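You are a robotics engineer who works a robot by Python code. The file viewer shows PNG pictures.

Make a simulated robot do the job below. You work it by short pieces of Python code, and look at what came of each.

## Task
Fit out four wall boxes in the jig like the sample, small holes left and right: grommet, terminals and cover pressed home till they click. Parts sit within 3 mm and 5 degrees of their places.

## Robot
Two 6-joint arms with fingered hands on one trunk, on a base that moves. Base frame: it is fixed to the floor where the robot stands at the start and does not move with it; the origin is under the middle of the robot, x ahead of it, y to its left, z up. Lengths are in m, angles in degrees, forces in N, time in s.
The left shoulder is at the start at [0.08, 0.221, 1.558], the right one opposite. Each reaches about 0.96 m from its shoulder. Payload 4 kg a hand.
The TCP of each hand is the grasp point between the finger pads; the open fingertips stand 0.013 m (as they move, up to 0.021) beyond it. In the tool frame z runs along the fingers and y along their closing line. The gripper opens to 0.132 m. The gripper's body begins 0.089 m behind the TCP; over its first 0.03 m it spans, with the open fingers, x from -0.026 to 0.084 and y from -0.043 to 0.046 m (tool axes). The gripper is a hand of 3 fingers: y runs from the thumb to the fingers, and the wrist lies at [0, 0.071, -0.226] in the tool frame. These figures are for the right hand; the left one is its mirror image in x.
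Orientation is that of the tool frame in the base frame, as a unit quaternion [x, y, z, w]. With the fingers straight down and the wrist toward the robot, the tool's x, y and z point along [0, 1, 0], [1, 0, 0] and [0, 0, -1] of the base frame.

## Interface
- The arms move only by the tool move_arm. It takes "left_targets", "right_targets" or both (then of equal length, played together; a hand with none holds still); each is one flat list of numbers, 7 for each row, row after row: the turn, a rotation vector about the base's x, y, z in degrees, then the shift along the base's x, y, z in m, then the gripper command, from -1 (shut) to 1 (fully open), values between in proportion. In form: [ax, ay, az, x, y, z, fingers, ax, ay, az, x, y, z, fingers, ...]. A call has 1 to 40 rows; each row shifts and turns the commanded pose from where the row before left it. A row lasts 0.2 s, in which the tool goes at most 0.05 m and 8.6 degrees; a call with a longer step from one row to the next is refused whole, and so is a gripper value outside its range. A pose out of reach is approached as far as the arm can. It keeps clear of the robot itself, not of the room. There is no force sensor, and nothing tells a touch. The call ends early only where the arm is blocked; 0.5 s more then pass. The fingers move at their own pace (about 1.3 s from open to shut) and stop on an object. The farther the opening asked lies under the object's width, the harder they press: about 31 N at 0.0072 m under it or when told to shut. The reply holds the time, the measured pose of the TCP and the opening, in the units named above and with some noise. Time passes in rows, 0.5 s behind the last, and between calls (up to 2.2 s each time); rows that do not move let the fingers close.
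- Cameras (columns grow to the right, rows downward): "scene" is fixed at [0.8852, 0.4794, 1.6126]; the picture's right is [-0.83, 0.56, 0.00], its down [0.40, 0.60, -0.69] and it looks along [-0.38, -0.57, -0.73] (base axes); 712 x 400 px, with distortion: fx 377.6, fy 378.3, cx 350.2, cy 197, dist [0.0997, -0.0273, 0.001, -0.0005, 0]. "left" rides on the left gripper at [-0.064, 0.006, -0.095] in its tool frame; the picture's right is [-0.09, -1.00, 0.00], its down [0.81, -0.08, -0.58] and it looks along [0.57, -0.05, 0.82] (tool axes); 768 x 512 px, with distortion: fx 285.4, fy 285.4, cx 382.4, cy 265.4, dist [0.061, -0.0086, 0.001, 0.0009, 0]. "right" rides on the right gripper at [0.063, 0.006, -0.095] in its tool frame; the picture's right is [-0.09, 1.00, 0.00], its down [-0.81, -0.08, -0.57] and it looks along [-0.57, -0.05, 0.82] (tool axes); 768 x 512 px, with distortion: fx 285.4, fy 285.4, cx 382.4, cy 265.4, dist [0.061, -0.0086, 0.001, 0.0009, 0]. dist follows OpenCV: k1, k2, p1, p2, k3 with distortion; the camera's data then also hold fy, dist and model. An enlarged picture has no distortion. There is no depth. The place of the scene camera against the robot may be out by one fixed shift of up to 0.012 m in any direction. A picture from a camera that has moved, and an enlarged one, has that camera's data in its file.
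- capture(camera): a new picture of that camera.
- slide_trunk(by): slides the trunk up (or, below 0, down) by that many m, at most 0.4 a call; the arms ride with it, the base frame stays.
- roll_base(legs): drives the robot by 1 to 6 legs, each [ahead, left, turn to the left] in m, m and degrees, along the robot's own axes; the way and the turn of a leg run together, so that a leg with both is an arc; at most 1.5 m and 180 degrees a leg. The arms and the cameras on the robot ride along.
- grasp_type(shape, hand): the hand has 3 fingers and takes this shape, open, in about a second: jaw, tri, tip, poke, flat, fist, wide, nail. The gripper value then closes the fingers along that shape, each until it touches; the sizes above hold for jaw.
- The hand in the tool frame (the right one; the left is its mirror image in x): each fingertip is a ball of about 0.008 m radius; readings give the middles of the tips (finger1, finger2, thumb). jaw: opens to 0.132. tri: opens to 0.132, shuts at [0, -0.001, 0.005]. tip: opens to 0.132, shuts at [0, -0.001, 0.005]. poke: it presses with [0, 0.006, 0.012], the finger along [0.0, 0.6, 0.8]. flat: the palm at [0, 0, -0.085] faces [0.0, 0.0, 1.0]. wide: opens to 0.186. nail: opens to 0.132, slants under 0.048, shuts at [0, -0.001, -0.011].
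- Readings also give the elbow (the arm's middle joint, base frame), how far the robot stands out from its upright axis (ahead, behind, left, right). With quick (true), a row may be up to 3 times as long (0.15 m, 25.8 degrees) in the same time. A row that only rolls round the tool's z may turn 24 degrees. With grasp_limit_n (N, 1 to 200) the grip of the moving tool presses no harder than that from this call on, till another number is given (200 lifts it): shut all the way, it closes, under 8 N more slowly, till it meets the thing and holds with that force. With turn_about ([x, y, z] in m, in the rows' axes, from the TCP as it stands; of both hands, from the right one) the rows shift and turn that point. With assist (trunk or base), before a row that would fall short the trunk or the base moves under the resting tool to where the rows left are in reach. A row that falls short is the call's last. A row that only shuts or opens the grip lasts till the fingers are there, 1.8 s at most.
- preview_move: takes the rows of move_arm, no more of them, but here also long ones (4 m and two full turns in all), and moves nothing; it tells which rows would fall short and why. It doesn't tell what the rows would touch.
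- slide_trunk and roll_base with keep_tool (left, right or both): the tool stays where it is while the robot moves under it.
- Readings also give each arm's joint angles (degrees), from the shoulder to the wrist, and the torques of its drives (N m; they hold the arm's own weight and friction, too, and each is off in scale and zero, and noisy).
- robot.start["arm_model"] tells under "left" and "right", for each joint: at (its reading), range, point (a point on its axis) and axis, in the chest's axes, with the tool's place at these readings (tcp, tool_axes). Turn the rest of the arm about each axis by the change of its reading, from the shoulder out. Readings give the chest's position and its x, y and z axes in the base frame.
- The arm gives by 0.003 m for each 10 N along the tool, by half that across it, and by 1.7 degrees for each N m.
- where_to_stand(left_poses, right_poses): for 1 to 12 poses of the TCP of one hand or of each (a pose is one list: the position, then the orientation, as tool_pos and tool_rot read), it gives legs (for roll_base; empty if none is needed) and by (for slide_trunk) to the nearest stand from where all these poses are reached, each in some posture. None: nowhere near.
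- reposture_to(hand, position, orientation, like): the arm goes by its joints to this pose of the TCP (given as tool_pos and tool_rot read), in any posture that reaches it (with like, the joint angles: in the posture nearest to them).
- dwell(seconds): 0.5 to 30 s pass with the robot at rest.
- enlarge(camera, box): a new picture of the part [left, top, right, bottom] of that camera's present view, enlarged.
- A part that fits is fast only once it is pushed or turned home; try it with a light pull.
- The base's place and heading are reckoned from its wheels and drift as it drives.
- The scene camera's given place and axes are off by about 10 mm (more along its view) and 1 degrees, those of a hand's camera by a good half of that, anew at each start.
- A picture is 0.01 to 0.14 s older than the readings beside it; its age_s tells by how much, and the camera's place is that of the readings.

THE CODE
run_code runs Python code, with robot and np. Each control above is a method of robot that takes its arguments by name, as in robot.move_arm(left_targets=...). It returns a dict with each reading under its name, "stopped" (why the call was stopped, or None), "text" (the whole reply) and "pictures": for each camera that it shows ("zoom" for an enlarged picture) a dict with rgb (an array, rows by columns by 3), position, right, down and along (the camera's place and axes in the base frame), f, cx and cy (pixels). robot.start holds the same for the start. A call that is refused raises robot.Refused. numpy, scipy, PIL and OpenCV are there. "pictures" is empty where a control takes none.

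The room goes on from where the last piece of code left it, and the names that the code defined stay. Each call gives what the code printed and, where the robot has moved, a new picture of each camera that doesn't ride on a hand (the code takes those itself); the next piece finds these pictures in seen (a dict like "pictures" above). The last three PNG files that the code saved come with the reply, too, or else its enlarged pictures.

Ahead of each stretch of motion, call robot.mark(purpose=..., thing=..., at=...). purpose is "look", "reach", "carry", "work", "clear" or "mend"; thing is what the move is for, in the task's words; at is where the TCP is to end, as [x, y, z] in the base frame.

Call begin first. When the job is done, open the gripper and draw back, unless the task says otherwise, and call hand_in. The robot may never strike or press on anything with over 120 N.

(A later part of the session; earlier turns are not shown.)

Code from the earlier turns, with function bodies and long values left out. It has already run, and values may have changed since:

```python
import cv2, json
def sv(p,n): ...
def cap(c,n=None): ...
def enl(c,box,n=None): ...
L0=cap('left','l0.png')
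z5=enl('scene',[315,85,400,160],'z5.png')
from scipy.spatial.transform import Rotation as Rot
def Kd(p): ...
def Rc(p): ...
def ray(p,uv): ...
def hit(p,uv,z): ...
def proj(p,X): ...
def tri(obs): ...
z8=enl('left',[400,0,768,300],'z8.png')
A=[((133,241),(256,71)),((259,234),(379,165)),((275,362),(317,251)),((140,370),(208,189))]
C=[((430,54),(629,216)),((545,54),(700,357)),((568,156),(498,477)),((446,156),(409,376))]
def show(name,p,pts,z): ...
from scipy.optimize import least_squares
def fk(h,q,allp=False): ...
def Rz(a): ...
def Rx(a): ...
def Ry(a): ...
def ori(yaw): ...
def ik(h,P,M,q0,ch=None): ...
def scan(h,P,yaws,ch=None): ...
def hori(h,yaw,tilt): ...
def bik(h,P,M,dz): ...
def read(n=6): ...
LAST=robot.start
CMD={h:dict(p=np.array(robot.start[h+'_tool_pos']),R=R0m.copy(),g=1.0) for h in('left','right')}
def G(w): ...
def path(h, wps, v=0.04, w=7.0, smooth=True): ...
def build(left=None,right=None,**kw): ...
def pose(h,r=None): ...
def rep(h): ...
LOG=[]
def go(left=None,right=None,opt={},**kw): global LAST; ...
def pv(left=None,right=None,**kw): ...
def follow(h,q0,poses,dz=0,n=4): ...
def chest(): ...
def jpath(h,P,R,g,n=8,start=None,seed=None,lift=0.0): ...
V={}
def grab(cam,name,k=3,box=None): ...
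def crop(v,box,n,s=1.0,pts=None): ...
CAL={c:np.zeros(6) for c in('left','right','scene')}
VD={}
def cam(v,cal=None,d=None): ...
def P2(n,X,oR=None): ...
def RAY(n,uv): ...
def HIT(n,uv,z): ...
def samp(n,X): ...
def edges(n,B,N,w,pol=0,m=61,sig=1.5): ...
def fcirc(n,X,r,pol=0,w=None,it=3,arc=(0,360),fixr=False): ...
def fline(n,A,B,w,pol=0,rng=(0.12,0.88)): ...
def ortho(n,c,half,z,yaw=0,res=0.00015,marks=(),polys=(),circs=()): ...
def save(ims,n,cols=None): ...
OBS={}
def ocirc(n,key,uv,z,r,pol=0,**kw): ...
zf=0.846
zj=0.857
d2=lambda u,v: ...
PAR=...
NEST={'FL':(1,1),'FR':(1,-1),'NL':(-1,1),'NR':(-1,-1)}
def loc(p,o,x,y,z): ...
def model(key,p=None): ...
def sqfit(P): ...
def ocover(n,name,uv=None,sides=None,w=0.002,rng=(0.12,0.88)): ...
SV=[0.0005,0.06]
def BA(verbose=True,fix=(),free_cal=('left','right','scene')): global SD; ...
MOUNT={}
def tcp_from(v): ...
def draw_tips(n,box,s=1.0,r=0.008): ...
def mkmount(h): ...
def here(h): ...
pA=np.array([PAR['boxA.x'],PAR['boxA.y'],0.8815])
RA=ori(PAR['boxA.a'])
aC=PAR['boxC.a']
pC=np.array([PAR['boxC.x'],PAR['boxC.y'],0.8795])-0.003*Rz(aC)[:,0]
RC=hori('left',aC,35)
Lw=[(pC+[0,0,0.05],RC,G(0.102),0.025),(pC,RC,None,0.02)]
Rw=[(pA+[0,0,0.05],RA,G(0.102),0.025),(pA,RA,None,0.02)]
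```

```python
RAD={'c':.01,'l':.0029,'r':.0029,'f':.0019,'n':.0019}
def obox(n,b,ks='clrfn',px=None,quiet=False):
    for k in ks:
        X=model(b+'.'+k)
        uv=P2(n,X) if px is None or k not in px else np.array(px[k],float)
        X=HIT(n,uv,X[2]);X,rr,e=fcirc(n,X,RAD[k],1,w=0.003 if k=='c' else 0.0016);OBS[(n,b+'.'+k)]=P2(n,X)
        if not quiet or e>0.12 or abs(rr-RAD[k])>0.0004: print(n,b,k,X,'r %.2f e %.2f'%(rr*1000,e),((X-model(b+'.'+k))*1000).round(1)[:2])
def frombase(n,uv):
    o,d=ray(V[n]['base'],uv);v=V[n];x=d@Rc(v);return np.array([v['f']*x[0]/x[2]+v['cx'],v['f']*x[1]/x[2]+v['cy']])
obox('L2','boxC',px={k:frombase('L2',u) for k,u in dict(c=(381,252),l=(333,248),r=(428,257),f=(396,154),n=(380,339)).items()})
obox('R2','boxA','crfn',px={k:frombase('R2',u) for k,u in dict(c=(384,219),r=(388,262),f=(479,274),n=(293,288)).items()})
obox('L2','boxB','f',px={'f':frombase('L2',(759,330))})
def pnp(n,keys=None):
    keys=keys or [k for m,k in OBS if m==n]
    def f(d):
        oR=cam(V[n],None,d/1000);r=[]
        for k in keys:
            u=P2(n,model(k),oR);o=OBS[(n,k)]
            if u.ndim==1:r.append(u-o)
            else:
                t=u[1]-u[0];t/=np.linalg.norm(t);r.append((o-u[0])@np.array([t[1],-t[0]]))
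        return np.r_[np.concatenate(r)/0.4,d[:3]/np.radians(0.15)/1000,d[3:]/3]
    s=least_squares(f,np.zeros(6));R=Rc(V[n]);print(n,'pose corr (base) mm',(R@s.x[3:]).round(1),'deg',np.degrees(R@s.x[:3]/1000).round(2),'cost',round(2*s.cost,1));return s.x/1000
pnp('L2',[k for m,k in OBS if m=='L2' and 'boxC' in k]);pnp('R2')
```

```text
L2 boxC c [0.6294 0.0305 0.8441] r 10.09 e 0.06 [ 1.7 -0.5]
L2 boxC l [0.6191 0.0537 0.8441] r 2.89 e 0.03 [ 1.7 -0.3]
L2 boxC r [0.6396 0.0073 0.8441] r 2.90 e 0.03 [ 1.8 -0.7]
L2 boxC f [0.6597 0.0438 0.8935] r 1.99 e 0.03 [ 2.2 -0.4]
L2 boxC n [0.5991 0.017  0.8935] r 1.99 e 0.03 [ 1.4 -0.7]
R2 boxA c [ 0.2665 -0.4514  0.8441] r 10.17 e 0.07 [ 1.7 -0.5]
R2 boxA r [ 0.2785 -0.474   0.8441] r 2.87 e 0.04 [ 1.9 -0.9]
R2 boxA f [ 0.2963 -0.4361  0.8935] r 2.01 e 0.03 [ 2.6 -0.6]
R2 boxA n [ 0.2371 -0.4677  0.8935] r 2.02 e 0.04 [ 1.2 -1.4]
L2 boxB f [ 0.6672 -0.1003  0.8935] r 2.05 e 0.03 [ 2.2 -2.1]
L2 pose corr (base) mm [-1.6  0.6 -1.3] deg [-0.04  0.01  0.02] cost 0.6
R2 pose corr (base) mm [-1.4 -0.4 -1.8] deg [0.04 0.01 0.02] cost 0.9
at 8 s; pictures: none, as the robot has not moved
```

```python
def fuse(v):
    if v['cam']=='scene' or 'pos0' in v: return
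    h=v['cam'];v['pos0']=v['position'].copy();p,R=tcp_from(v);v['position']=0.5*(v['position']+np.array(v['read'][h+'_tool_pos'])+R@MOUNT[h][0])
for v in V.values(): fuse(v)
_grab=grab
def grab(cam,name,k=3,box=None):
    v=_grab(cam,name,k,box);fuse(v);return v
SV[0]=0.0008
BA(False)
def grip(left=None,right=None,limit=None,extra=0):
    global LAST
    a={}
    for h,g in(('left',left),('right',right)):
        if g is not None: a[h+'_targets']=([0.]*6+[g])*(1+extra);CMD[h]['g']=g
    if limit: a['grasp_limit_n']=limit
    LAST=robot.move_arm(**a);LOG.append({k:v for k,v in LAST.items() if k!='pictures'})
    if LAST['stopped']: print('STOPPED',LAST['stopped'])
    for h in('left','right'):
        if h+'_targets' in a: rep(h);print(LAST[h+'_fingertips'])
robot.mark(purpose='reach',thing='wall boxes',at=pA.tolist())
grip(G(0.06),G(0.06))
grab('left','L3',2);grab('right','R3',2);sv(V['L3']['base'],'l.png');sv(V['R3']['base'],'r.png')
```

```text
cost 12.1 n 218 84
left rot [ 0.01  0.33 -0.22] +- [0.1  0.08 0.19] shift [-0.8  0.6 -3.9] +- [0.9 1.2 2.6]
right rot [ 0.08 -0.46 -0.11] +- [0.14 0.26 0.34] shift [ 2.7 -2.3  1.1] +- [2.9 2.7 2.6]
scene rot [0.09 0.21 0.83] +- [0.12 0.18 0.15] shift [14.3  4.3  0.6] +- [2.5 3.2 3.9]
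big []
left t 9.2 pos [0.6242 0.0301 0.8786] err mm [-0.7  0.3 -0.9] rot err [0.36 0.21 0.21] open 0.0678 q [-24.4, 12.4, 0.0, 60.8, 13.6, -23.1, 115.5] chest z 1.5584
[[-0.0113, 0.0427, 0.0051], [0.0117, 0.0435, 0.0058], [0.0, -0.0418, 0.0026]]
right t 9.2 pos [ 0.2644 -0.4511  0.8826] err mm [-0.4 -0.2  1.1] rot err [ 0.26 -0.02  0.07] open 0.068 q [38.7, -9.2, 0.0, 93.3, -36.7, -100.0, -68.3] chest z 1.5584
[[0.0125, 0.0431, 0.0047], [-0.0124, 0.0419, 0.005], [0.0, -0.0435, 0.0035]]
at 9 s; pictures: scene, l.png, r.png
```

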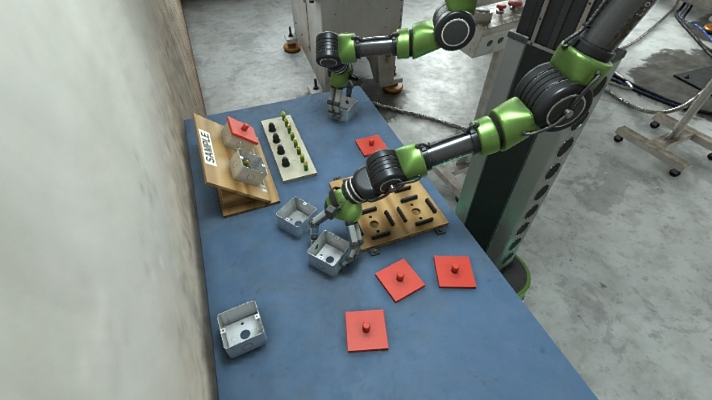

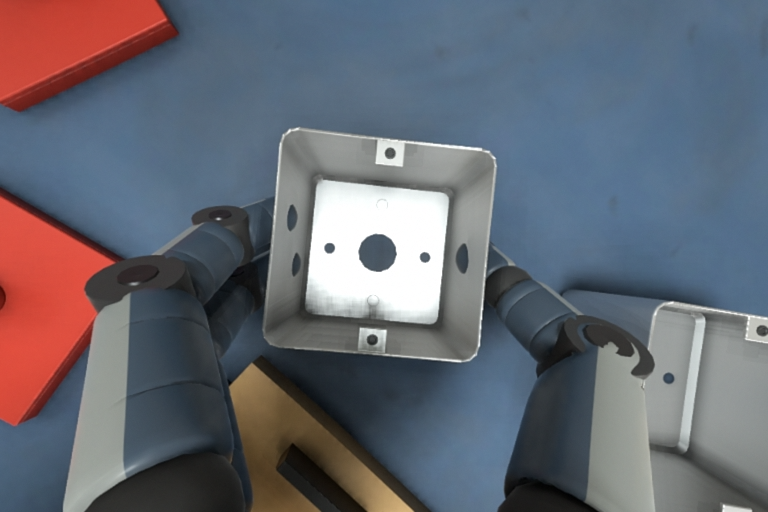

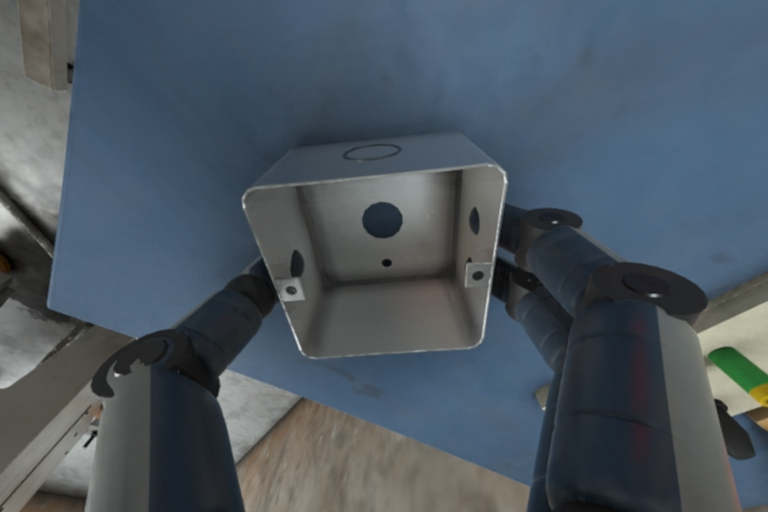

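```python
def boxpts():
    return {'c':(0,0,0),'l':(0,PAR['s'],0),'r':(0,-PAR['s'],0),'f':(PAR['l'],0,PAR['H']),'n':(-PAR['l'],0,PAR['H'])}
def tool(n):
    v=V[n];h=v['cam'];o,R=cam(V[n],np.zeros(6),VD.get(n));t,M=MOUNT[h];Rt=R@M.T;return o-Rt@t,Rt
def heldbox(n,guess,ks):
    # guess: (pos,R) of box floor in the world; returns pose in world and in the tool frame
    bp=boxpts();p,R=guess;U={}
    for it in range(2):
        for k in ks:
            X,rr,e=fcirc(n,p+R@np.array(bp[k]),RAD[k],1,w=0.003 if k=='c' else 0.0016);U[k]=P2(n,X)
            if e>0.15: print('  bad',k,e)
        f=lambda x:np.r_[np.concatenate([P2(n,p+x[3:]/1000+Rot.from_rotvec(x[:3]/1000).as_matrix()@R@np.array(bp[k]))-U[k] for k in ks])/0.3,x[:3]/60]
        s=least_squares(f,np.zeros(6));p=p+s.x[3:]/1000;R=Rot.from_rotvec(s.x[:3]/1000).as_matrix()@R
    tp,tR=tool(n);print(n,'box',p,'rpy',Rot.from_matrix(R).as_euler('xyz',degrees=True).round(2),'in tool',(tR.T@(p-tp)*1000).round(1),'cost',round(2*s.cost,1))
    return (p,R),(tR.T@(p-tp),tR.T@R)
def boxpose(b): return model(b+'.c'),Rz(PAR[b+'.a'])
VD['L3']=VD['L2']+np.r_[0,0,0,Rc(V['L3']).T@(V['L2']['position']-V['L3']['position'])]
VD['R3']=VD['R2']+np.r_[0,0,0,Rc(V['R3']).T@(V['R2']['position']-V['R3']['position'])]
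g=boxpose('boxC');wC,hC=heldbox('L3',(g[0]+[-0.0005,0.0012,0],g[1]),'clrfn')
g=boxpose('boxA');wA,hA=heldbox('R3',(g[0]+[-0.0005,-0.0005,0],g[1]),'crfn')
def onwall(n,uv,w,ax,d):
    o,v=RAY(n,frombase(n,uv));nn=w[1][:,ax];X=o+v*((w[0]+nn*d-o)@nn)/(v@nn);tp,tR=tool(n);print(n,(tR.T@(X-tp)*1000).round(1),'box frame',(w[1].T@(X-w[0])*1000).round(1))
onwall('L3',(292,217),wC,1,0.036);onwall('L3',(296,264),wC,1,0.036);onwall('L3',(462,258),wC,1,-0.036)
onwall('R3',(475,220),wA,0,0.036);onwall('R3',(297,264),wA,0,-0.036)
def sq(c,R,a,z=0): return [np.array(c)+R@np.array([i*a,j*a,z]) for i,j in((1,1),(1,-1),(-1,-1),(-1,1))]
save([ortho('L2',model('boxC.c'),0.045,PAR['zf']+PAR['H'],PAR['boxC.a'],0.0001,polys=[sq(*boxpose('boxC'),0.0375,PAR['H'])])],'o.png')
nc=model('jigFL.c')
save([ortho('L1',nc,0.05,PAR['zj'],PAR['jig.a'],0.00015,polys=[sq(nc,Rz(PAR['jig.a']),0.0375)]),ortho('S1',nc,0.05,PAR['zj'],PAR['jig.a'],0.00015,polys=[sq(nc,Rz(PAR['jig.a']),0.0375)])],'o2.png')
```

```text
L3 box [0.6269 0.0332 0.848 ] rpy [-0.49  0.04 23.37] in tool [14.7  1.3 27.2] cost 0.8
R3 box [ 0.2661 -0.4481  0.8478] rpy [ 0.18  0.6  28.15] in tool [ 2.6  1.7 34.4] cost 0.1
L3 [-11.8  37.7   6.6] box frame [ 9.3 36.  32.7]
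L3 [11.  37.8  6.4] box frame [-9.5 36.  19.7]
L3 [ -0.4 -34.3   4.6] box frame [  0.  -36.   26.6]
R3 [13.5 38.1  5.8] box frame [36.  10.8 29. ]
R3 [  0.2 -33.9   5.3] box frame [-36.   -2.4  28.7]
at 9 s; pictures: o.png, o2.png
```

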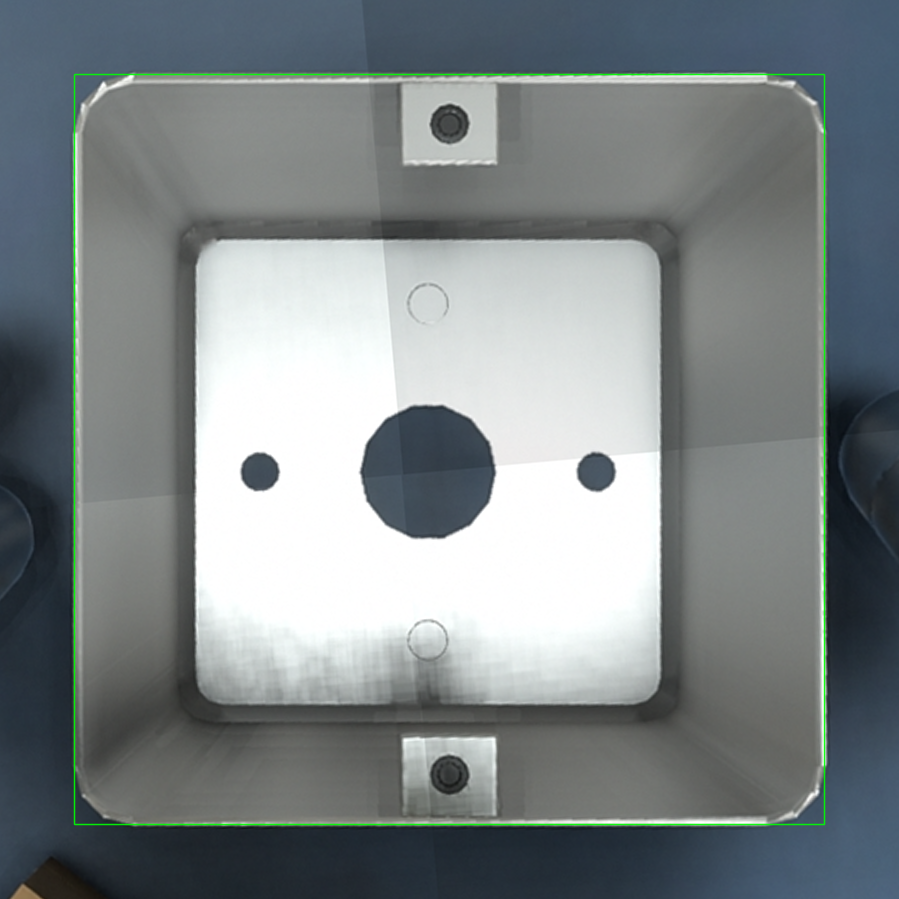

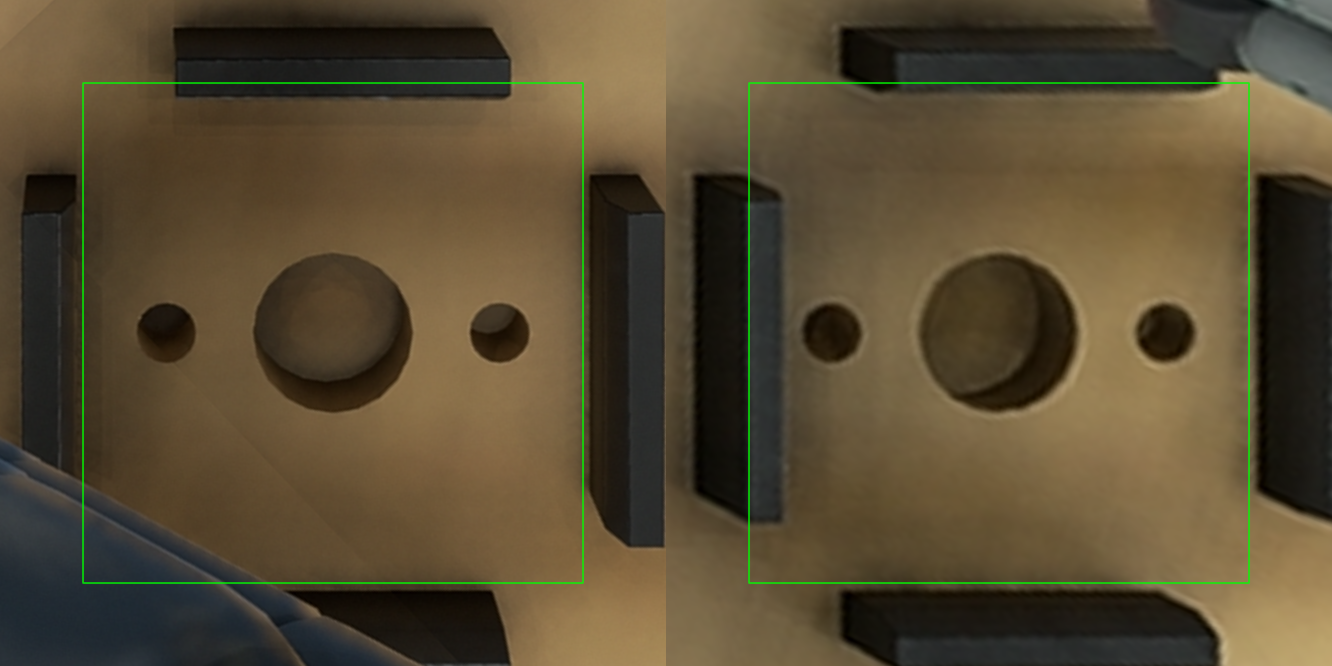

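```python
SHP={}
for h,d in (('left',[0.4,-1.4,-1.2]),('right',[-0.7,-2.3,-1.3])):
    SHP[h]=CAL[h][3:]+MOUNT[h][1].T@np.array(d)/1000
import inspect
def BA(verbose=True,fix=('s',),free_cal=('left','right','scene')):
    names=[k for k in PAR if k not in fix]; vs=sorted({n for n,k in OBS if V[n]['cam']!='scene'}); cs=list(free_cal)
    sc=np.array([1.0 if k.endswith('.a') else 1e-3 for k in names]+[1e-3]*6*(len(cs)+len(vs)))
    x0=np.r_[[PAR[k] for k in names],np.ravel([CAL[c] for c in cs]),np.ravel([VD.get(n,np.zeros(6)) for n in vs])]
    keys=list(OBS);views=sorted({n for n,k in OBS})
    def unpack(x):
        p=dict(PAR);p.update(zip(names,x));y=x[len(names):].reshape(-1,6)
        cal=dict(CAL);cal.update(zip(cs,y[:len(cs)]));return p,cal,dict(zip(vs,y[len(cs):]))
    def f(x,split=False):
        p,cal,vd=unpack(x*sc);cams={n:cam(V[n],cal[V[n]['cam']],vd.get(n)) for n in views};r=[];M={}
        for n,k in keys:
            if k not in M: M[k]=model(k,p)
            u=P2(n,M[k],cams[n]);o=OBS[(n,k)]
            if u.ndim==1: r.append((u-o)/0.4)
            else:
                t=u[1]-u[0];t/=np.linalg.norm(t);r.append((o-u[0])@np.array([t[1],-t[0]])/0.6)
        if split: return r
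        r=[np.sign(e)*np.sqrt(8*np.log1p(e*e/8)) for e in [np.concatenate(r)]]
        for c in cs:
            r.append(cal[c]/(np.r_[[np.radians(0.8)]*3,[0.012]*3] if c=='scene' else np.r_[[np.radians(0.5)]*3,[0.004]*3]))
            if c in SHP: r.append((cal[c][3:]-SHP[c])/0.001)
        for n in vs: r.append(vd[n]/np.r_[[np.radians(SV[1])]*3,[SV[0]]*3]/V[n].get('loose',1))
        r.append((x[:len(names)]-x0[:len(names)]/sc[:len(names)])/100)
        return np.concatenate(r)
    s=least_squares(f,x0/sc,method='lm');p,cal,vd=unpack(s.x*sc);PAR.update(p);CAL.update(cal);VD.update(vd)
    sd=np.sqrt(np.diag(np.linalg.inv(s.jac.T@s.jac)))
    global SD; SD=dict(zip(names,sd))
    print('cost',round(2*s.cost,1),'n',len(s.fun),len(s.x))
    for i,c in enumerate(cs):
        e=sd[len(names)+6*i:][:6];print(c,'rot',np.degrees(CAL[c][:3]).round(2),'+-',np.degrees(e[:3]/1000).round(2),'shift',(CAL[c][3:]*1000).round(1),'+-',e[3:].round(1))
    if verbose:
        print({k:(round(float(PAR[k]),4),round(float(SD[k]),2)) for k in names})
        for n in vs: print(n,np.degrees(VD[n][:3]).round(2),(VD[n][3:]*1000).round(1),end=' | ')
    print('big',[(k,(e*0.4).round(1).tolist()) for k,e in zip(keys,f(s.x,True)) if np.abs(e).max()>3])
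PAR['s']=0.025
BA()
for a,b in(('L3','L2'),('R3','R2')): VD[a]=VD[b]+np.r_[0,0,0,Rc(V[a]).T@(V[b]['position']-V[a]['position'])]
g=boxpose('boxC');wC,hC=heldbox('L3',(g[0]+[-0.0005,0.0012,0],g[1]),'clrfn')
g=boxpose('boxA');wA,hA=heldbox('R3',(g[0]+[-0.0005,-0.0005,0],g[1]),'crfn')
def tool_for(hb,p,R):
    Rt=R@hb[1].T; return np.array(p)-Rt@hb[0],Rt
pT,RT=tool_for(hA,model('jigNR.c')+[0,0,0.024],Rz(PAR['jig.a']+180))
c=CMD['right']
Rw=[(c['p']+[0,0,0.06],None,None,0.025),([0.31,-0.27,0.95],ori(97),None),([pT[0],pT[1],0.94],RT,None),(pT,RT,None,0.02)]
print(pT);pv(None,Rw)
```

```text
cost 18.5 n 223 83
left rot [ 0.02  0.32 -0.21] +- [0.08 0.06 0.1 ] shift [-0.2  1.4 -5. ] +- [0.5 0.6 0.7]
right rot [ 0.06 -0.51 -0.06] +- [0.1  0.21 0.29] shift [ 1.1 -1.   0.6] +- [0.9 0.9 0.8]
scene rot [0.13 0.2  0.86] +- [0.08 0.1  0.08] shift [14.6  3.4  0.2] +- [1.6 1.6 1.4]
{'zf': (0.8484, 0.81), 'H': (0.049, 0.17), 'l': (0.0325, 0.06), 'zj': (0.8597, 0.88), 'px': (0.1201, 0.3), 'py': (0.1241, 0.22), 'jig.x': (0.4055, 0.65), 'jig.y': (-0.0331, 0.66), 'jig.a': (-14.0456, 0.11), 'zc': (0.8558, 0.9), 'ca': (0.0404, 0.14), 'boxA.x': (0.2658, 1.03), 'boxA.y': (-0.449, 1.02), 'boxA.a': (28.02, 0.35), 'boxB.x': (0.6337, 0.6), 'boxB.y': (-0.1085, 0.6), 'boxB.a': (19.4924, 0.2), 'boxC.x': (0.6274, 0.54), 'boxC.y': (0.0308, 0.57), 'boxC.a': (23.8428, 0.12), 'boxD.x': (0.8637, 0.73), 'boxD.y': (0.0851, 0.78), 'boxD.a': (-9.7724, 0.26), 'cov1.x': (0.6578, 0.63), 'cov1.y': (0.222, 0.65), 'cov1.a': (-30.8663, 0.14), 'cov2.x': (0.5259, 0.65), 'cov2.y': (0.1716, 0.62), 'cov2.a': (-4.0442, 0.15), 'cov3.x': (0.4091, 0.83), 'cov3.y': (0.2254, 0.72), 'cov3.a': (-35.1274, 0.19), 'cov4.x': (0.2881, 1.01), 'cov4.y': (-0.254, 1.16), 'cov4.a': (-14.4151, 0.78)}
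L0 [ 0.02 -0.    0.01] [-0.1 -0.5 -0.2] | L1 [-0.01  0.   -0.01] [ 0.5 -0.1 -0.3] | L2 [-0.01  0.01 -0.  ] [-0.9  0.4  0. ] | R1 [-0.01 -0.01  0.  ] [ 0.2  0.3 -0.2] | R2 [ 0.01  0.01 -0.  ] [ 0.2 -0.5  0.2] | big []
L3 box [0.6263 0.0325 0.8492] rpy [-0.49  0.04 23.35] in tool [14.6  0.7 25.9] cost 0.5
R3 box [ 0.265  -0.4493  0.849 ] rpy [ 0.19  0.61 28.08] in tool [ 2.   0.  33.2] cost 0.0
[ 0.333  -0.0769  0.9168]
26 rows every row is in reach
right fingertips at the last pose, as now bent (base frame): [[0.288, -0.076, 0.913], [0.294, -0.053, 0.913], [0.374, -0.086, 0.913]]
at 9 s; pictures: scene
```

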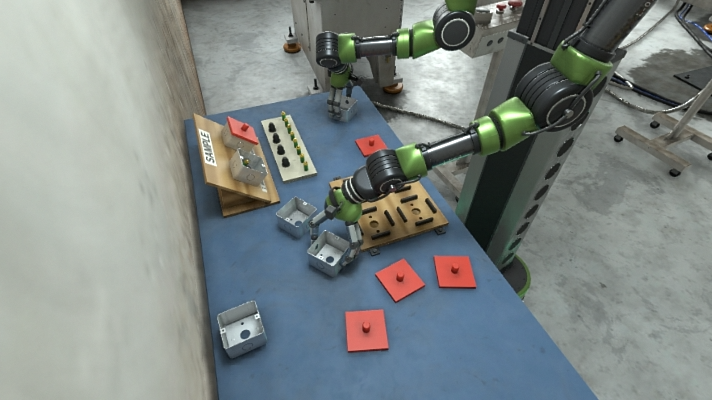

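```python
robot.mark(purpose='carry',thing='wall box',at=pT.tolist())
go(None,Rw);here('right')
grab('right','R4',3);crop(V['R4'],[0,0,9999,9999],'r.png',0.5)
```

```text
right t 14.9 pos [ 0.3314 -0.0748  0.9197] err mm [-1.6  2.1  2.9] rot err [ 0.08 -0.39  0.09] open 0.068 q [-41.7, -20.4, 0.0, 108.8, -34.7, -67.6, -116.7] chest z 1.5584
right tcp(cam) [ 0.3338 -0.0761  0.9182] err [0.7 0.8 1.4] rot [ 0.11 -0.27  0.  ]
at 15 s; pictures: scene, r.png
```

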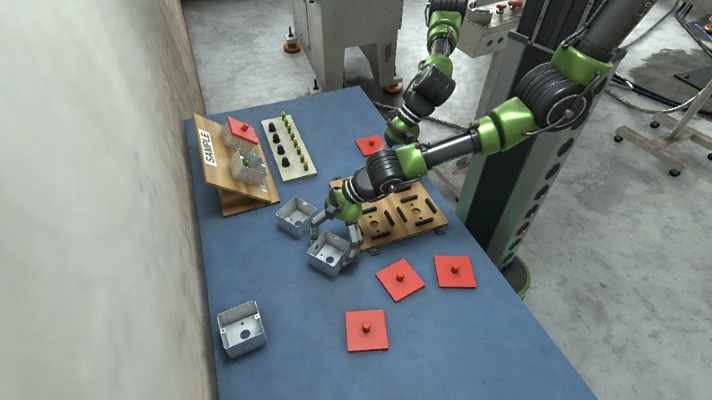

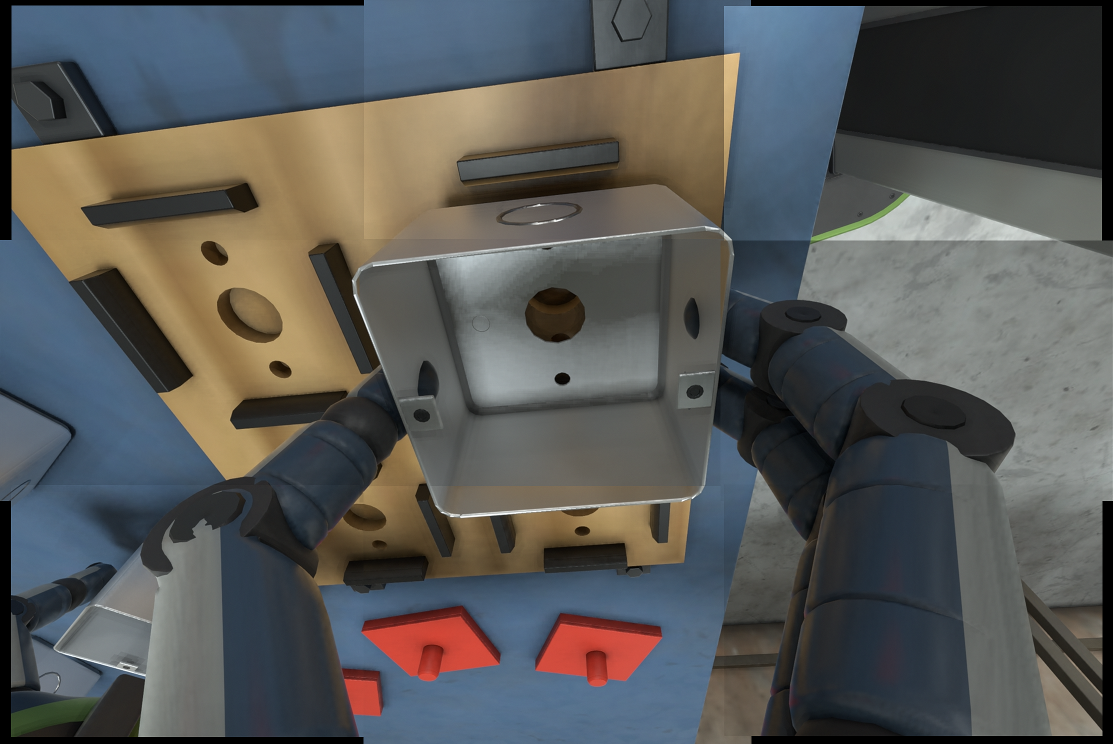

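```python
_model=model
PAR.update({'je0':0.12,'je1':0.124,'je2':0.12,'je3':0.124})
def model(key,p=None):
    p=p or PAR;o,k=key.split('.')
    if o=='edge':
        C=[(p['je0'],-p['je3']),(p['je0'],p['je1']),(-p['je2'],p['je1']),(-p['je2'],-p['je3']),(p['je0'],-p['je3'])];i=int(k)
        return np.array([loc(p,'jig',*C[i+j],p['zj']) for j in(0,1)])
    return _model(key,p)
def oedge(n,i,rng,w=0.003):
    A,B=model('edge.%d'%i);A,B,e=fline(n,A,B,w,[-1,-0.3,0.7],rng);OBS[(n,'edge.%d'%i)]=P2(n,np.array([A+(B-A)*rng[0],A+(B-A)*rng[1]]));print(n,'edge',i,round(e,3))
def ojig(n,keys,w=0.002):
    for k in keys:
        X0=model('jig'+k);X,rr,e=fcirc(n,X0,0.0119 if k[-1]=='c' else 0.0044,1,w=w);OBS[(n,'jig'+k)]=P2(n,X);print(n,k,'r %.2f e %.2f'%(rr*1000,e),((X-X0)*1000).round(1)[:2])
ojig('R4',['FR.c','FR.l','FR.r','FL.l','NL.l'])
oedge('R4',3,(0.03,0.9));oedge('R4',2,(0.78,0.97));oedge('R4',0,(0.1,0.17))
oedge('S1',2,(0.1,0.9));oedge('S1',3,(0.3,0.6))
ocover('R4','cov2',w=0.003);ocover('R4','cov3',w=0.003)
BA()
tp,tR=tool('R4');w4,hA2=heldbox('R4',(tp+tR@hA[0],tR@hA[1]),'crfn')
print('nest',model('jigNR.c'),PAR['jig.a'],'offset mm',((w4[0]-model('jigNR.c'))*1000).round(1))
```

```text
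R4 FR.c r 11.90 e 0.05 [0.1 1.9]
R4 FR.l r 4.42 e 0.03 [-0.1  2. ]
R4 FR.r r 4.44 e 0.03 [0.4 1.9]
R4 FL.l r 4.36 e 0.08 [-1.   2.5]
R4 NL.l r 4.40 e 0.03 [-1.5  1.3]
R4 edge 3 0.008
R4 edge 2 0.014
R4 edge 0 0.01
S1 edge 2 0.065
S1 edge 3 0.13
R4 cov2 0 0.058; R4 cov2 1 0.052; R4 cov3 1 0.226; R4 cov3 2 0.04; cost 25.7 n 261 93
left rot [ 0.03  0.31 -0.19] +- [0.07 0.06 0.08] shift [-0.2  1.5 -5. ] +- [0.5 0.5 0.7]
right rot [ 0.14 -0.84  0.4 ] +- [0.06 0.08 0.09] shift [ 1.5 -1.1  0.5] +- [0.5 0.6 0.7]
scene rot [0.13 0.21 0.87] +- [0.06 0.08 0.07] shift [14.5  3.4  0.5] +- [1.4 1.3 1.2]
{'zf': (0.8483, 0.79), 'H': (0.0491, 0.15), 'l': (0.0325, 0.05), 'zj': (0.8596, 0.8), 'px': (0.1201, 0.18), 'py': (0.1241, 0.17), 'jig.x': (0.4054, 0.46), 'jig.y': (-0.033, 0.44), 'jig.a': (-14.0285, 0.08), 'zc': (0.8559, 0.82), 'ca': (0.0404, 0.12), 'boxA.x': (0.2656, 0.64), 'boxA.y': (-0.4487, 0.7), 'boxA.a': (27.4748, 0.13), 'boxB.x': (0.6336, 0.48), 'boxB.y': (-0.1084, 0.51), 'boxB.a': (19.4697, 0.18), 'boxC.x': (0.6273, 0.47), 'boxC.y': (0.0308, 0.51), 'boxC.a': (23.8263, 0.1), 'boxD.x': (0.8636, 0.65), 'boxD.y': (0.0851, 0.74), 'boxD.a': (-9.7868, 0.26), 'cov1.x': (0.6578, 0.58), 'cov1.y': (0.222, 0.62), 'cov1.a': (-30.8845, 0.13), 'cov2.x': (0.5259, 0.57), 'cov2.y': (0.1716, 0.53), 'cov2.a': (-4.0783, 0.13), 'cov3.x': (0.4092, 0.63), 'cov3.y': (0.2255, 0.57), 'cov3.a': (-35.1889, 0.17), 'cov4.x': (0.2881, 0.75), 'cov4.y': (-0.2536, 0.89), 'cov4.a': (-14.4305, 0.78), 'je0': (0.1201, 0.21), 'je1': (0.124, 100.0), 'je2': (0.1201, 0.2), 'je3': (0.1251, 0.16)}
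L0 [ 0.02 -0.    0.01] [-0.1 -0.5 -0.2] | L1 [-0.   -0.   -0.01] [ 0.5 -0.  -0.3] | L2 [-0.01  0.01 -0.  ] [-0.9  0.4  0. ] | R1 [-0.03 -0.01 -0.  ] [ 0.2  0.4 -0.1] | R2 [ 0.    0.01 -0.  ] [ 0.4 -0.6  0.2] | R4 [ 0.03 -0.02  0.01] [ 0.1 -0.1 -0.1] | big []
  bad n 0.22015084957497366
  bad n 0.24867991657554378
R4 box [ 0.3313 -0.0789  0.8867] rpy [  1.08   1.35 164.89] in tool [ 3.6  0.1 32.3] cost 31.5
nest [ 0.3321 -0.0787  0.8596] -14.028527221901468 offset mm [-0.8 -0.3 27.2]
at 15 s; pictures: none, as the robot has not moved
```

```python
def overlay(n,curves,box=None,s=1.0,gam=1.0,col=(0,255,0)):
    v=V[n];us=[P2(n,np.array(c)) for c in curves]
    if box is None:
        a=np.concatenate(us);box=np.r_[a.min(0)-40,a.max(0)+40].astype(int);box=np.maximum(box,0)
    im=cv2.resize(v['rgb'][box[1]:box[3],box[0]:box[2]],None,fx=s,fy=s,interpolation=cv2.INTER_CUBIC);im=(255*(im/255.)**gam).astype(np.uint8)
    for u in us: cv2.polylines(im,[np.round(((u-box[:2]+.5)*s-.5)*8).astype(np.int32)],False,col,1,cv2.LINE_AA,3)
    return im
def circ(c,r,R=np.eye(3),m=40):
    a=np.linspace(0,2*np.pi,m);return np.array(c)+r*np.c_[np.cos(a),np.sin(a),0*a]@R.T
def boxcurves(w):
    p,R=w;C=[circ(p+R@np.array(x),RAD[k],R) for k,x in boxpts().items()]
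    for z in(PAR['H'],-0.0015): q=sq(p,R,0.0375,z);C.append(q+q[:1])
    return C
save(overlay('R4',boxcurves(w4),s=1.4),'o.png')
VD['R3']=VD['R2']+np.r_[0,0,0,Rc(V['R3']).T@(V['R2']['position']-V['R3']['position'])]
wA,hA=heldbox('R3',wA,'crfn')
save(overlay('R3',boxcurves(wA),s=2.1),'o2.png')
```

```text
R3 box [ 0.2648 -0.449   0.849 ] rpy [ 0.21  0.62 27.52] in tool [ 2.4 -0.2 33.3] cost 0.1
at 15 s; pictures: o.png, o2.png
```

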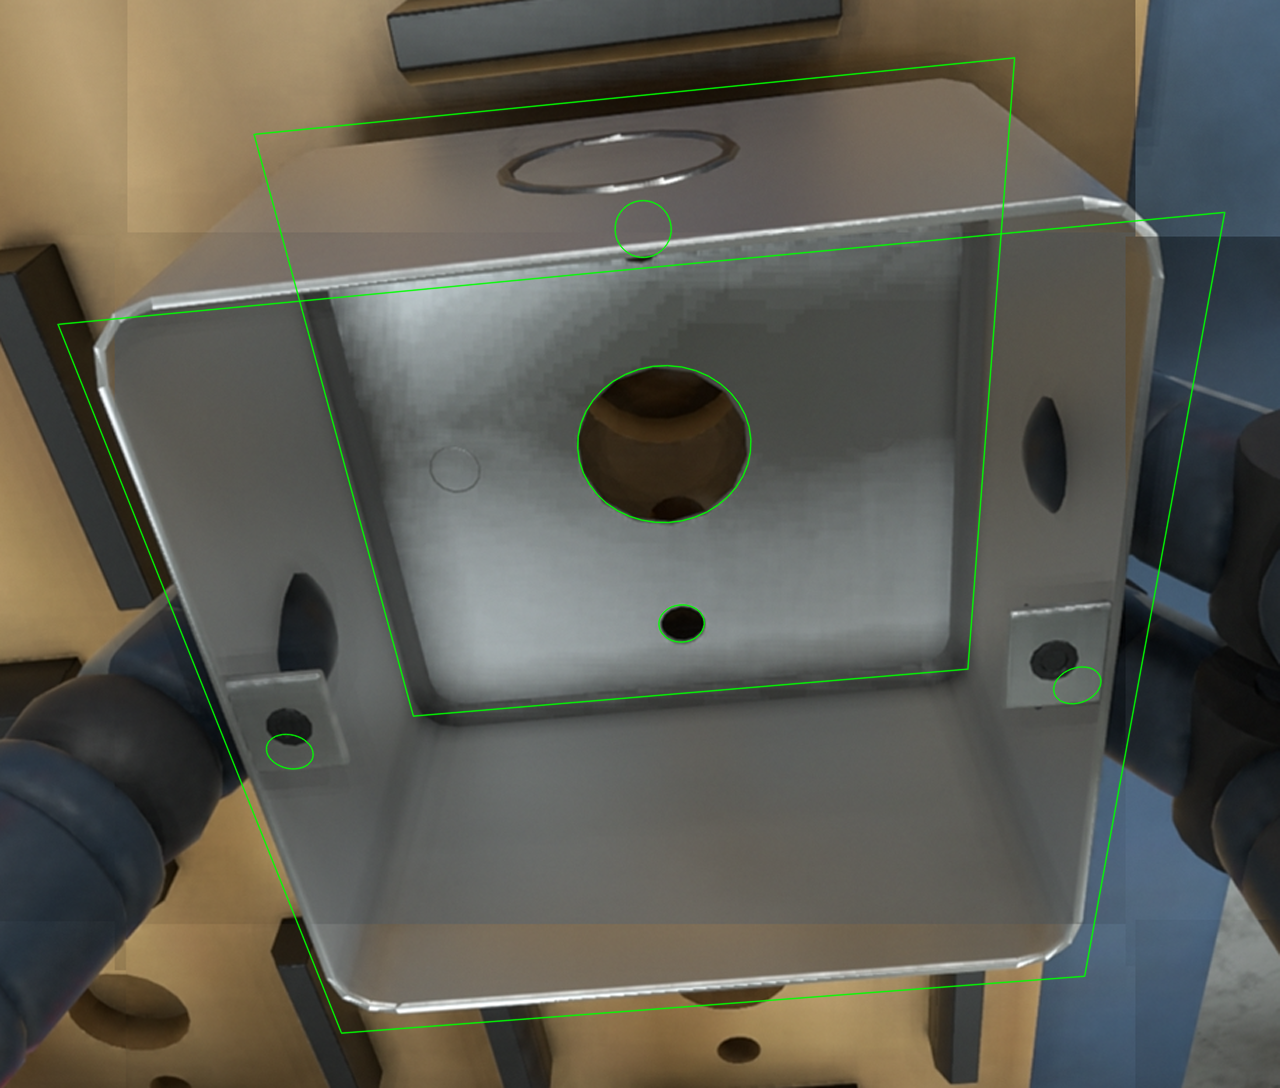

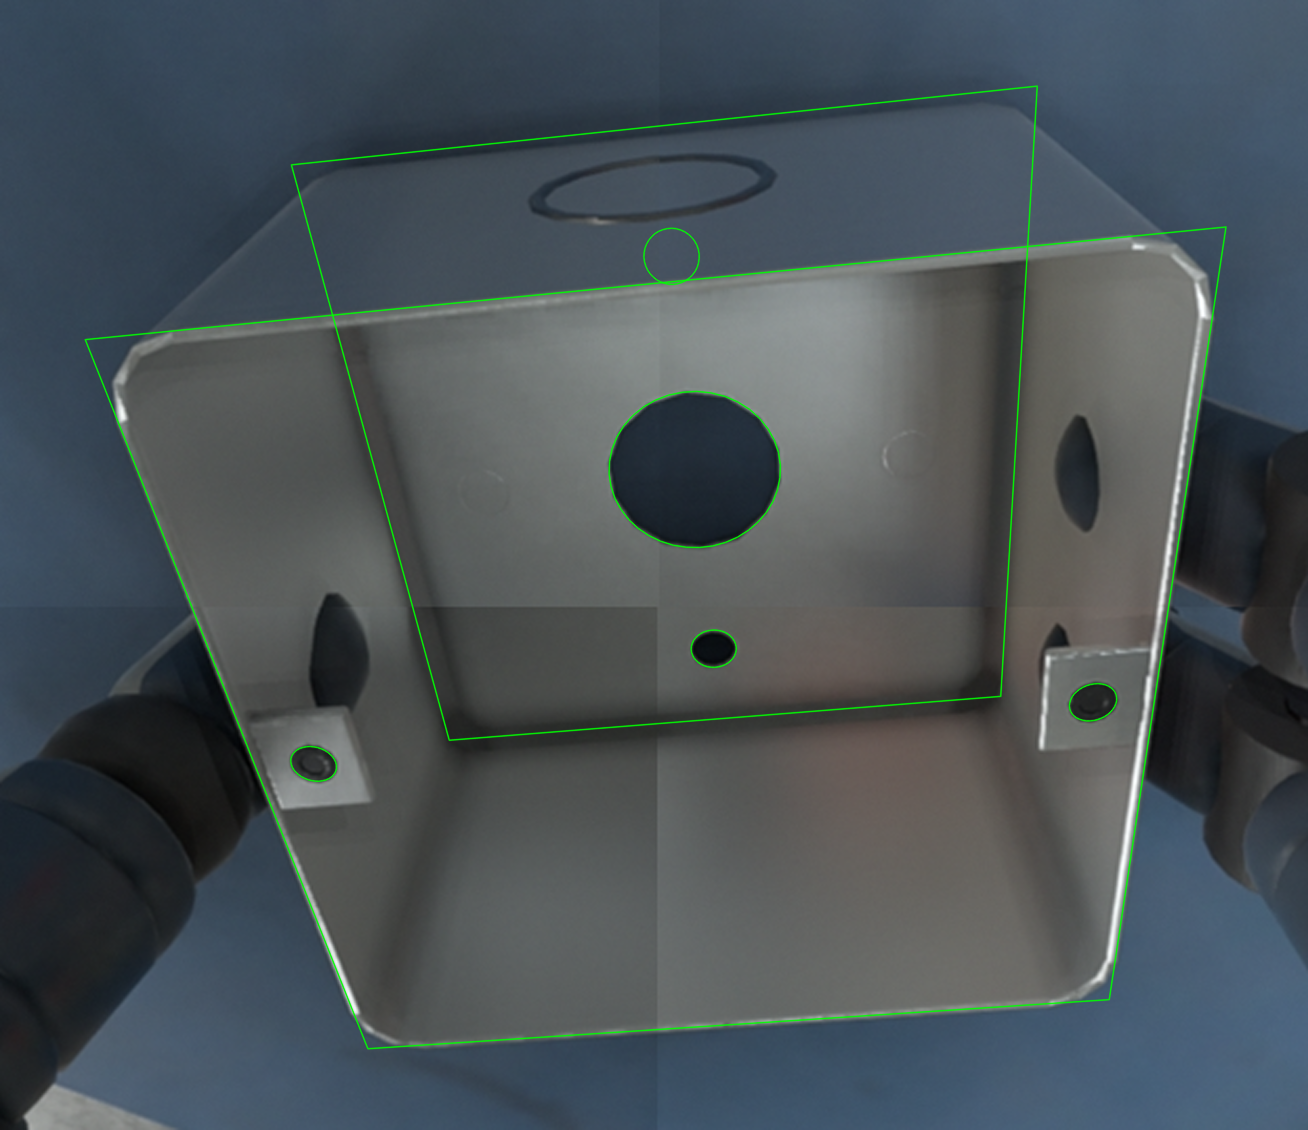

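```python
def fdisc(n,X,r,rad=0.004,res=0.0001):
    m=int((rad+2*r)/res);g=np.arange(-m,m+1)*res
    I=samp(n,np.array(X)+g[:,None,None]*np.array([1,0,0])+g[None,:,None]*np.array([0,1,0])).mean(2).astype(np.float32)
    k=int(1.7*r/res);yy,xx=np.mgrid[-k:k+1,-k:k+1];d=np.hypot(xx,yy)*res;w=min(0.6*r,0.0015)
    T=((d>r)&(d<r+w))/np.sum((d>r)&(d<r+w))-((d<r)&(d>r-w))/np.sum((d<r)&(d>r-w))
    S=cv2.filter2D(np.log(I+10),-1,T.astype(np.float32));S[np.hypot(g[:,None],g[None,:])>rad]=-9
    i,j=np.unravel_index(S.argmax(),S.shape);return np.array(X)+[g[i],g[j],0]
def heldbox(n,guess,ks,rad=0.004):
    bp=boxpts();p,R=guess;U={}
    for it in range(2):
        for k in ks:
            X=p+R@np.array(bp[k])
            if it==0: X=fdisc(n,X,RAD[k],rad)
            X,rr,e=fcirc(n,X,RAD[k],1,w=0.0008);U[k]=P2(n,X)
            if e>0.15 or abs(rr-RAD[k])>0.0003: print('  bad',k,e,rr)
        f=lambda x:np.r_[np.concatenate([P2(n,p+x[3:]/1000+Rot.from_rotvec(x[:3]/1000).as_matrix()@R@np.array(bp[k]))-U[k] for k in ks])/0.3,x[:3]/60]
        s=least_squares(f,np.zeros(6));p=p+s.x[3:]/1000;R=Rot.from_rotvec(s.x[:3]/1000).as_matrix()@R
    tp,tR=tool(n);print(n,'box',p,'rpy',Rot.from_matrix(R).as_euler('xyz',degrees=True).round(2),'in tool',(tR.T@(p-tp)*1000).round(1),'cost',round(2*s.cost,1))
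    return (p,R),(tR.T@(p-tp),tR.T@R)
tp,tR=tool('R4');w4,hA2=heldbox('R4',(tp+tR@hA[0],tR@hA[1]),'crfn')
print('nest',model('jigNR.c'),PAR['jig.a'],'offset mm',((w4[0]-model('jigNR.c'))*1000).round(1),'slip deg',np.degrees(Rot.from_matrix(hA2[1]@hA[1].T).as_rotvec()))
save(overlay('R4',boxcurves(w4),s=1.2),'o.png')
```

```text
R4 box [ 0.332  -0.0774  0.8834] rpy [ -0.93   0.39 165.78] in tool [ 1.9 -0.3 35.6] cost 0.1
nest [ 0.3321 -0.0787  0.8596] -14.028527221901468 offset mm [-0.   1.2 23.8] slip deg [ 0.14   -0.8068 -0.4179]
at 15 s; pictures: o.png
```

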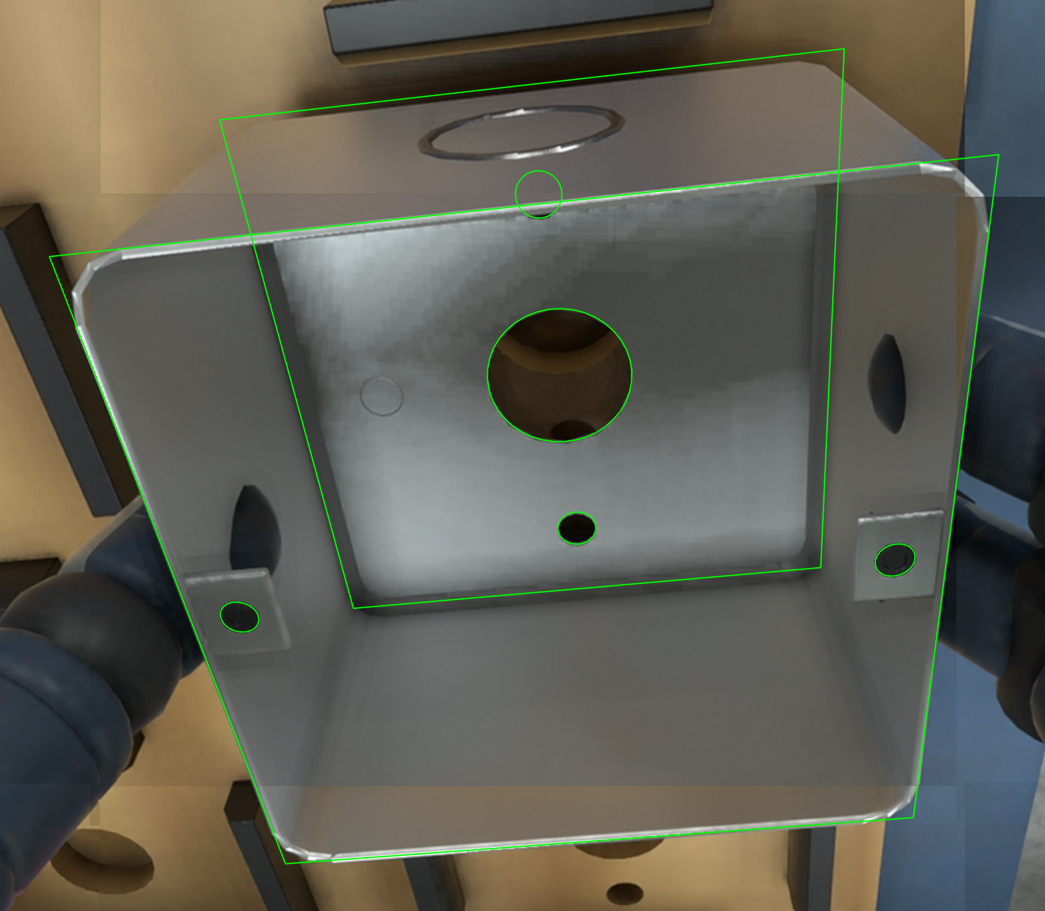

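```python
def corr(h,w,p,R,tp=None):
    # commanded pose that takes the held part from pose w to (p,R)
    c=CMD[h];dR=R@w[1].T;tp=c['p'] if tp is None else tp
    return c['p']+(np.array(p)+dR@(tp-w[0])-tp),dR@c['R']
Rn=Rz(PAR['jig.a']+180);nc=model('jigNR.c')
p1,R1=corr('right',w4,nc+[0,0,0.015],Rn,tp);p2,R2=corr('right',w4,nc+[0,0,0.0008],Rn,tp)
robot.mark(purpose='carry',thing='wall box',at=p2.tolist())
go(None,[(p1,R1,None,0.006),(p2,R2,None,0.006)]);here('right')
grab('right','R5',3)
def localize(n,keys=(),eds=()):
    ojig(n,keys)
    for i,rng in eds: oedge(n,i,rng)
    VD[n]=pnp(n)
localize('R5',['FR.c','FR.l','FR.r'],[(3,(0.2,0.9))])
tp,tR=tool('R5');w5,hA3=heldbox('R5',(tp+tR@hA2[0],tR@hA2[1]),'crfn')
print('offset mm',((w5[0]-nc)*1000).round(1))
crop(V['R5'],[0,0,9999,9999],'r.png',0.5)
```

```text
right t 16.3 pos [ 0.3332 -0.0754  0.8966] err mm [-0.2  2.2  2.8] rot err [ 0.1  -0.16 -0.18] open 0.0679 q [-41.6, -19.1, 0.0, 104.1, -35.4, -65.6, -115.3] chest z 1.5585
right tcp(cam) [ 0.3354 -0.0756  0.8949] err [2.  2.  1.1] rot [ 0.06 -0.17 -0.24]
R5 FR.c r 11.90 e 0.04 [0.8 0.5]
R5 FR.l r 4.43 e 0.03 [0.8 0.6]
R5 FR.r r 4.46 e 0.02 [0.8 0.6]
R5 edge 3 0.007
R5 pose corr (base) mm [-0.9 -0.5  0.2] deg [-0.04  0.01 -0.02] cost 0.5
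R5 box [ 0.3325 -0.0785  0.8604] rpy [  0.25  -0.   165.71] in tool [ 2.  -0.3 35.5] cost 0.1
offset mm [0.4 0.2 0.8]
at 16 s; pictures: scene, r.png
```

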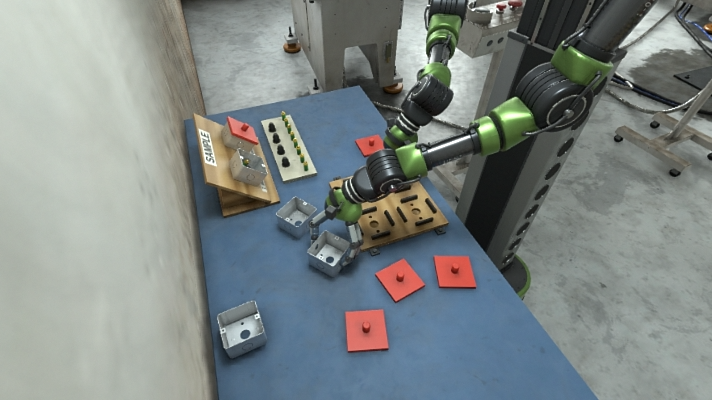

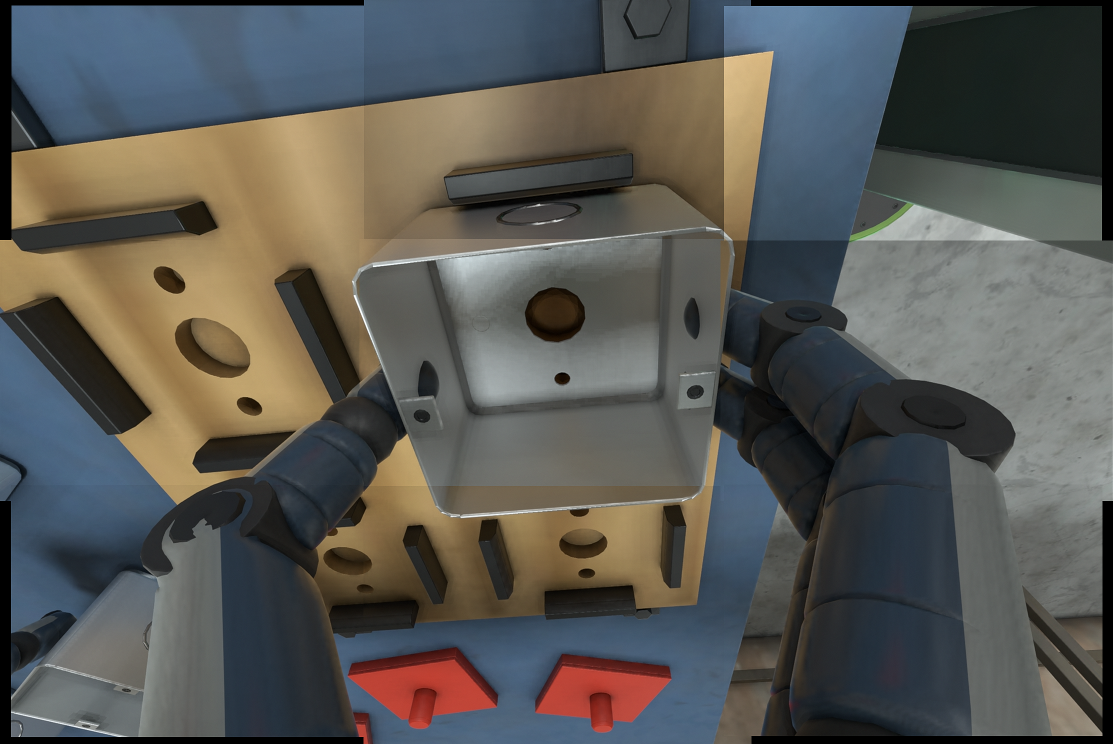

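```python
ztab=PAR['zf']-0.001
for nm,pts,z in (('grom',[(416,212),(432,255),(451,300),(469,350)],ztab+0.014),('tray',[(372,177),(488,152),(460,416)],ztab+0.012),('sample base',[(227,562),(447,502)],ztab)):
    print(nm,HIT('S1',pts,z).round(4).tolist())
za=enl('scene',[262,118,312,178],'za.png')
for dz in (0,-0.1,-0.22):
    print(dz,follow('right',bik('right',[0.33,-0.08,0.96],ori(166),dz)[0],[([0.55,-0.32,0.98],ori(121)),([0.52,-0.5,0.89],ori(121)),([0.52,-0.5,0.97],ori(121)),([0.33,-0.08,0.97],ori(121)),([0.48,0.02,0.97],ori(121)),([0.48,0.02,0.88],ori(121))],dz=dz))
```

```text
grom [[0.5126, -0.4951, 0.8613], [0.5278, -0.4363, 0.8613], [0.5413, -0.3777, 0.8613], [0.5572, -0.3181, 0.8613]]
tray [[0.52, -0.5638, 0.8593], [0.4218, -0.5395, 0.8593], [0.5951, -0.2609, 0.8593]]
sample base [[0.7826, -0.2377, 0.8473], [0.6377, -0.2022, 0.8473]]
0 (np.float64(0.0), np.float64(10.7), 221, [[5, 8, 0, 90, -33, -75, -124], [28, 14, 0, 68, -26, -49, -138], [28, 12, 0, 84, -22, -62, -145], [-44, -14, 0, 112, -40, -104, -86], [-40, 14, 0, 81, -40, -99, -86], [-40, 17, 0, 62, -39, -87, -76]])
-0.1 (np.float64(0.0063), np.float64(0.0), 208, [[5, 11, 0, 104, -31, -89, -133], [28, 12, 0, 87, -21, -65, -146], [28, 14, 0, 98, -20, -77, -151], [-43, -12, 0, 127, -44, -115, -98], [-40, 16, 0, 95, -43, -112, -98], [-40, 14, 0, 83, -40, -101, -88]])
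-0.22 (np.float64(0.0545), np.float64(0.0), 208, [[5, 19, 0, 114, -32, -105, -143], [28, 16, 0, 102, -19, -83, -153], [28, 21, 0, 109, -19, -94, -157], [-41, -11, 0, 144, -47, -115, -111], [-40, 19, 0, 109, -49, -115, -112], [-40, 17, 0, 98, -44, -115, -101]])
at 16 s; pictures: za.png
```

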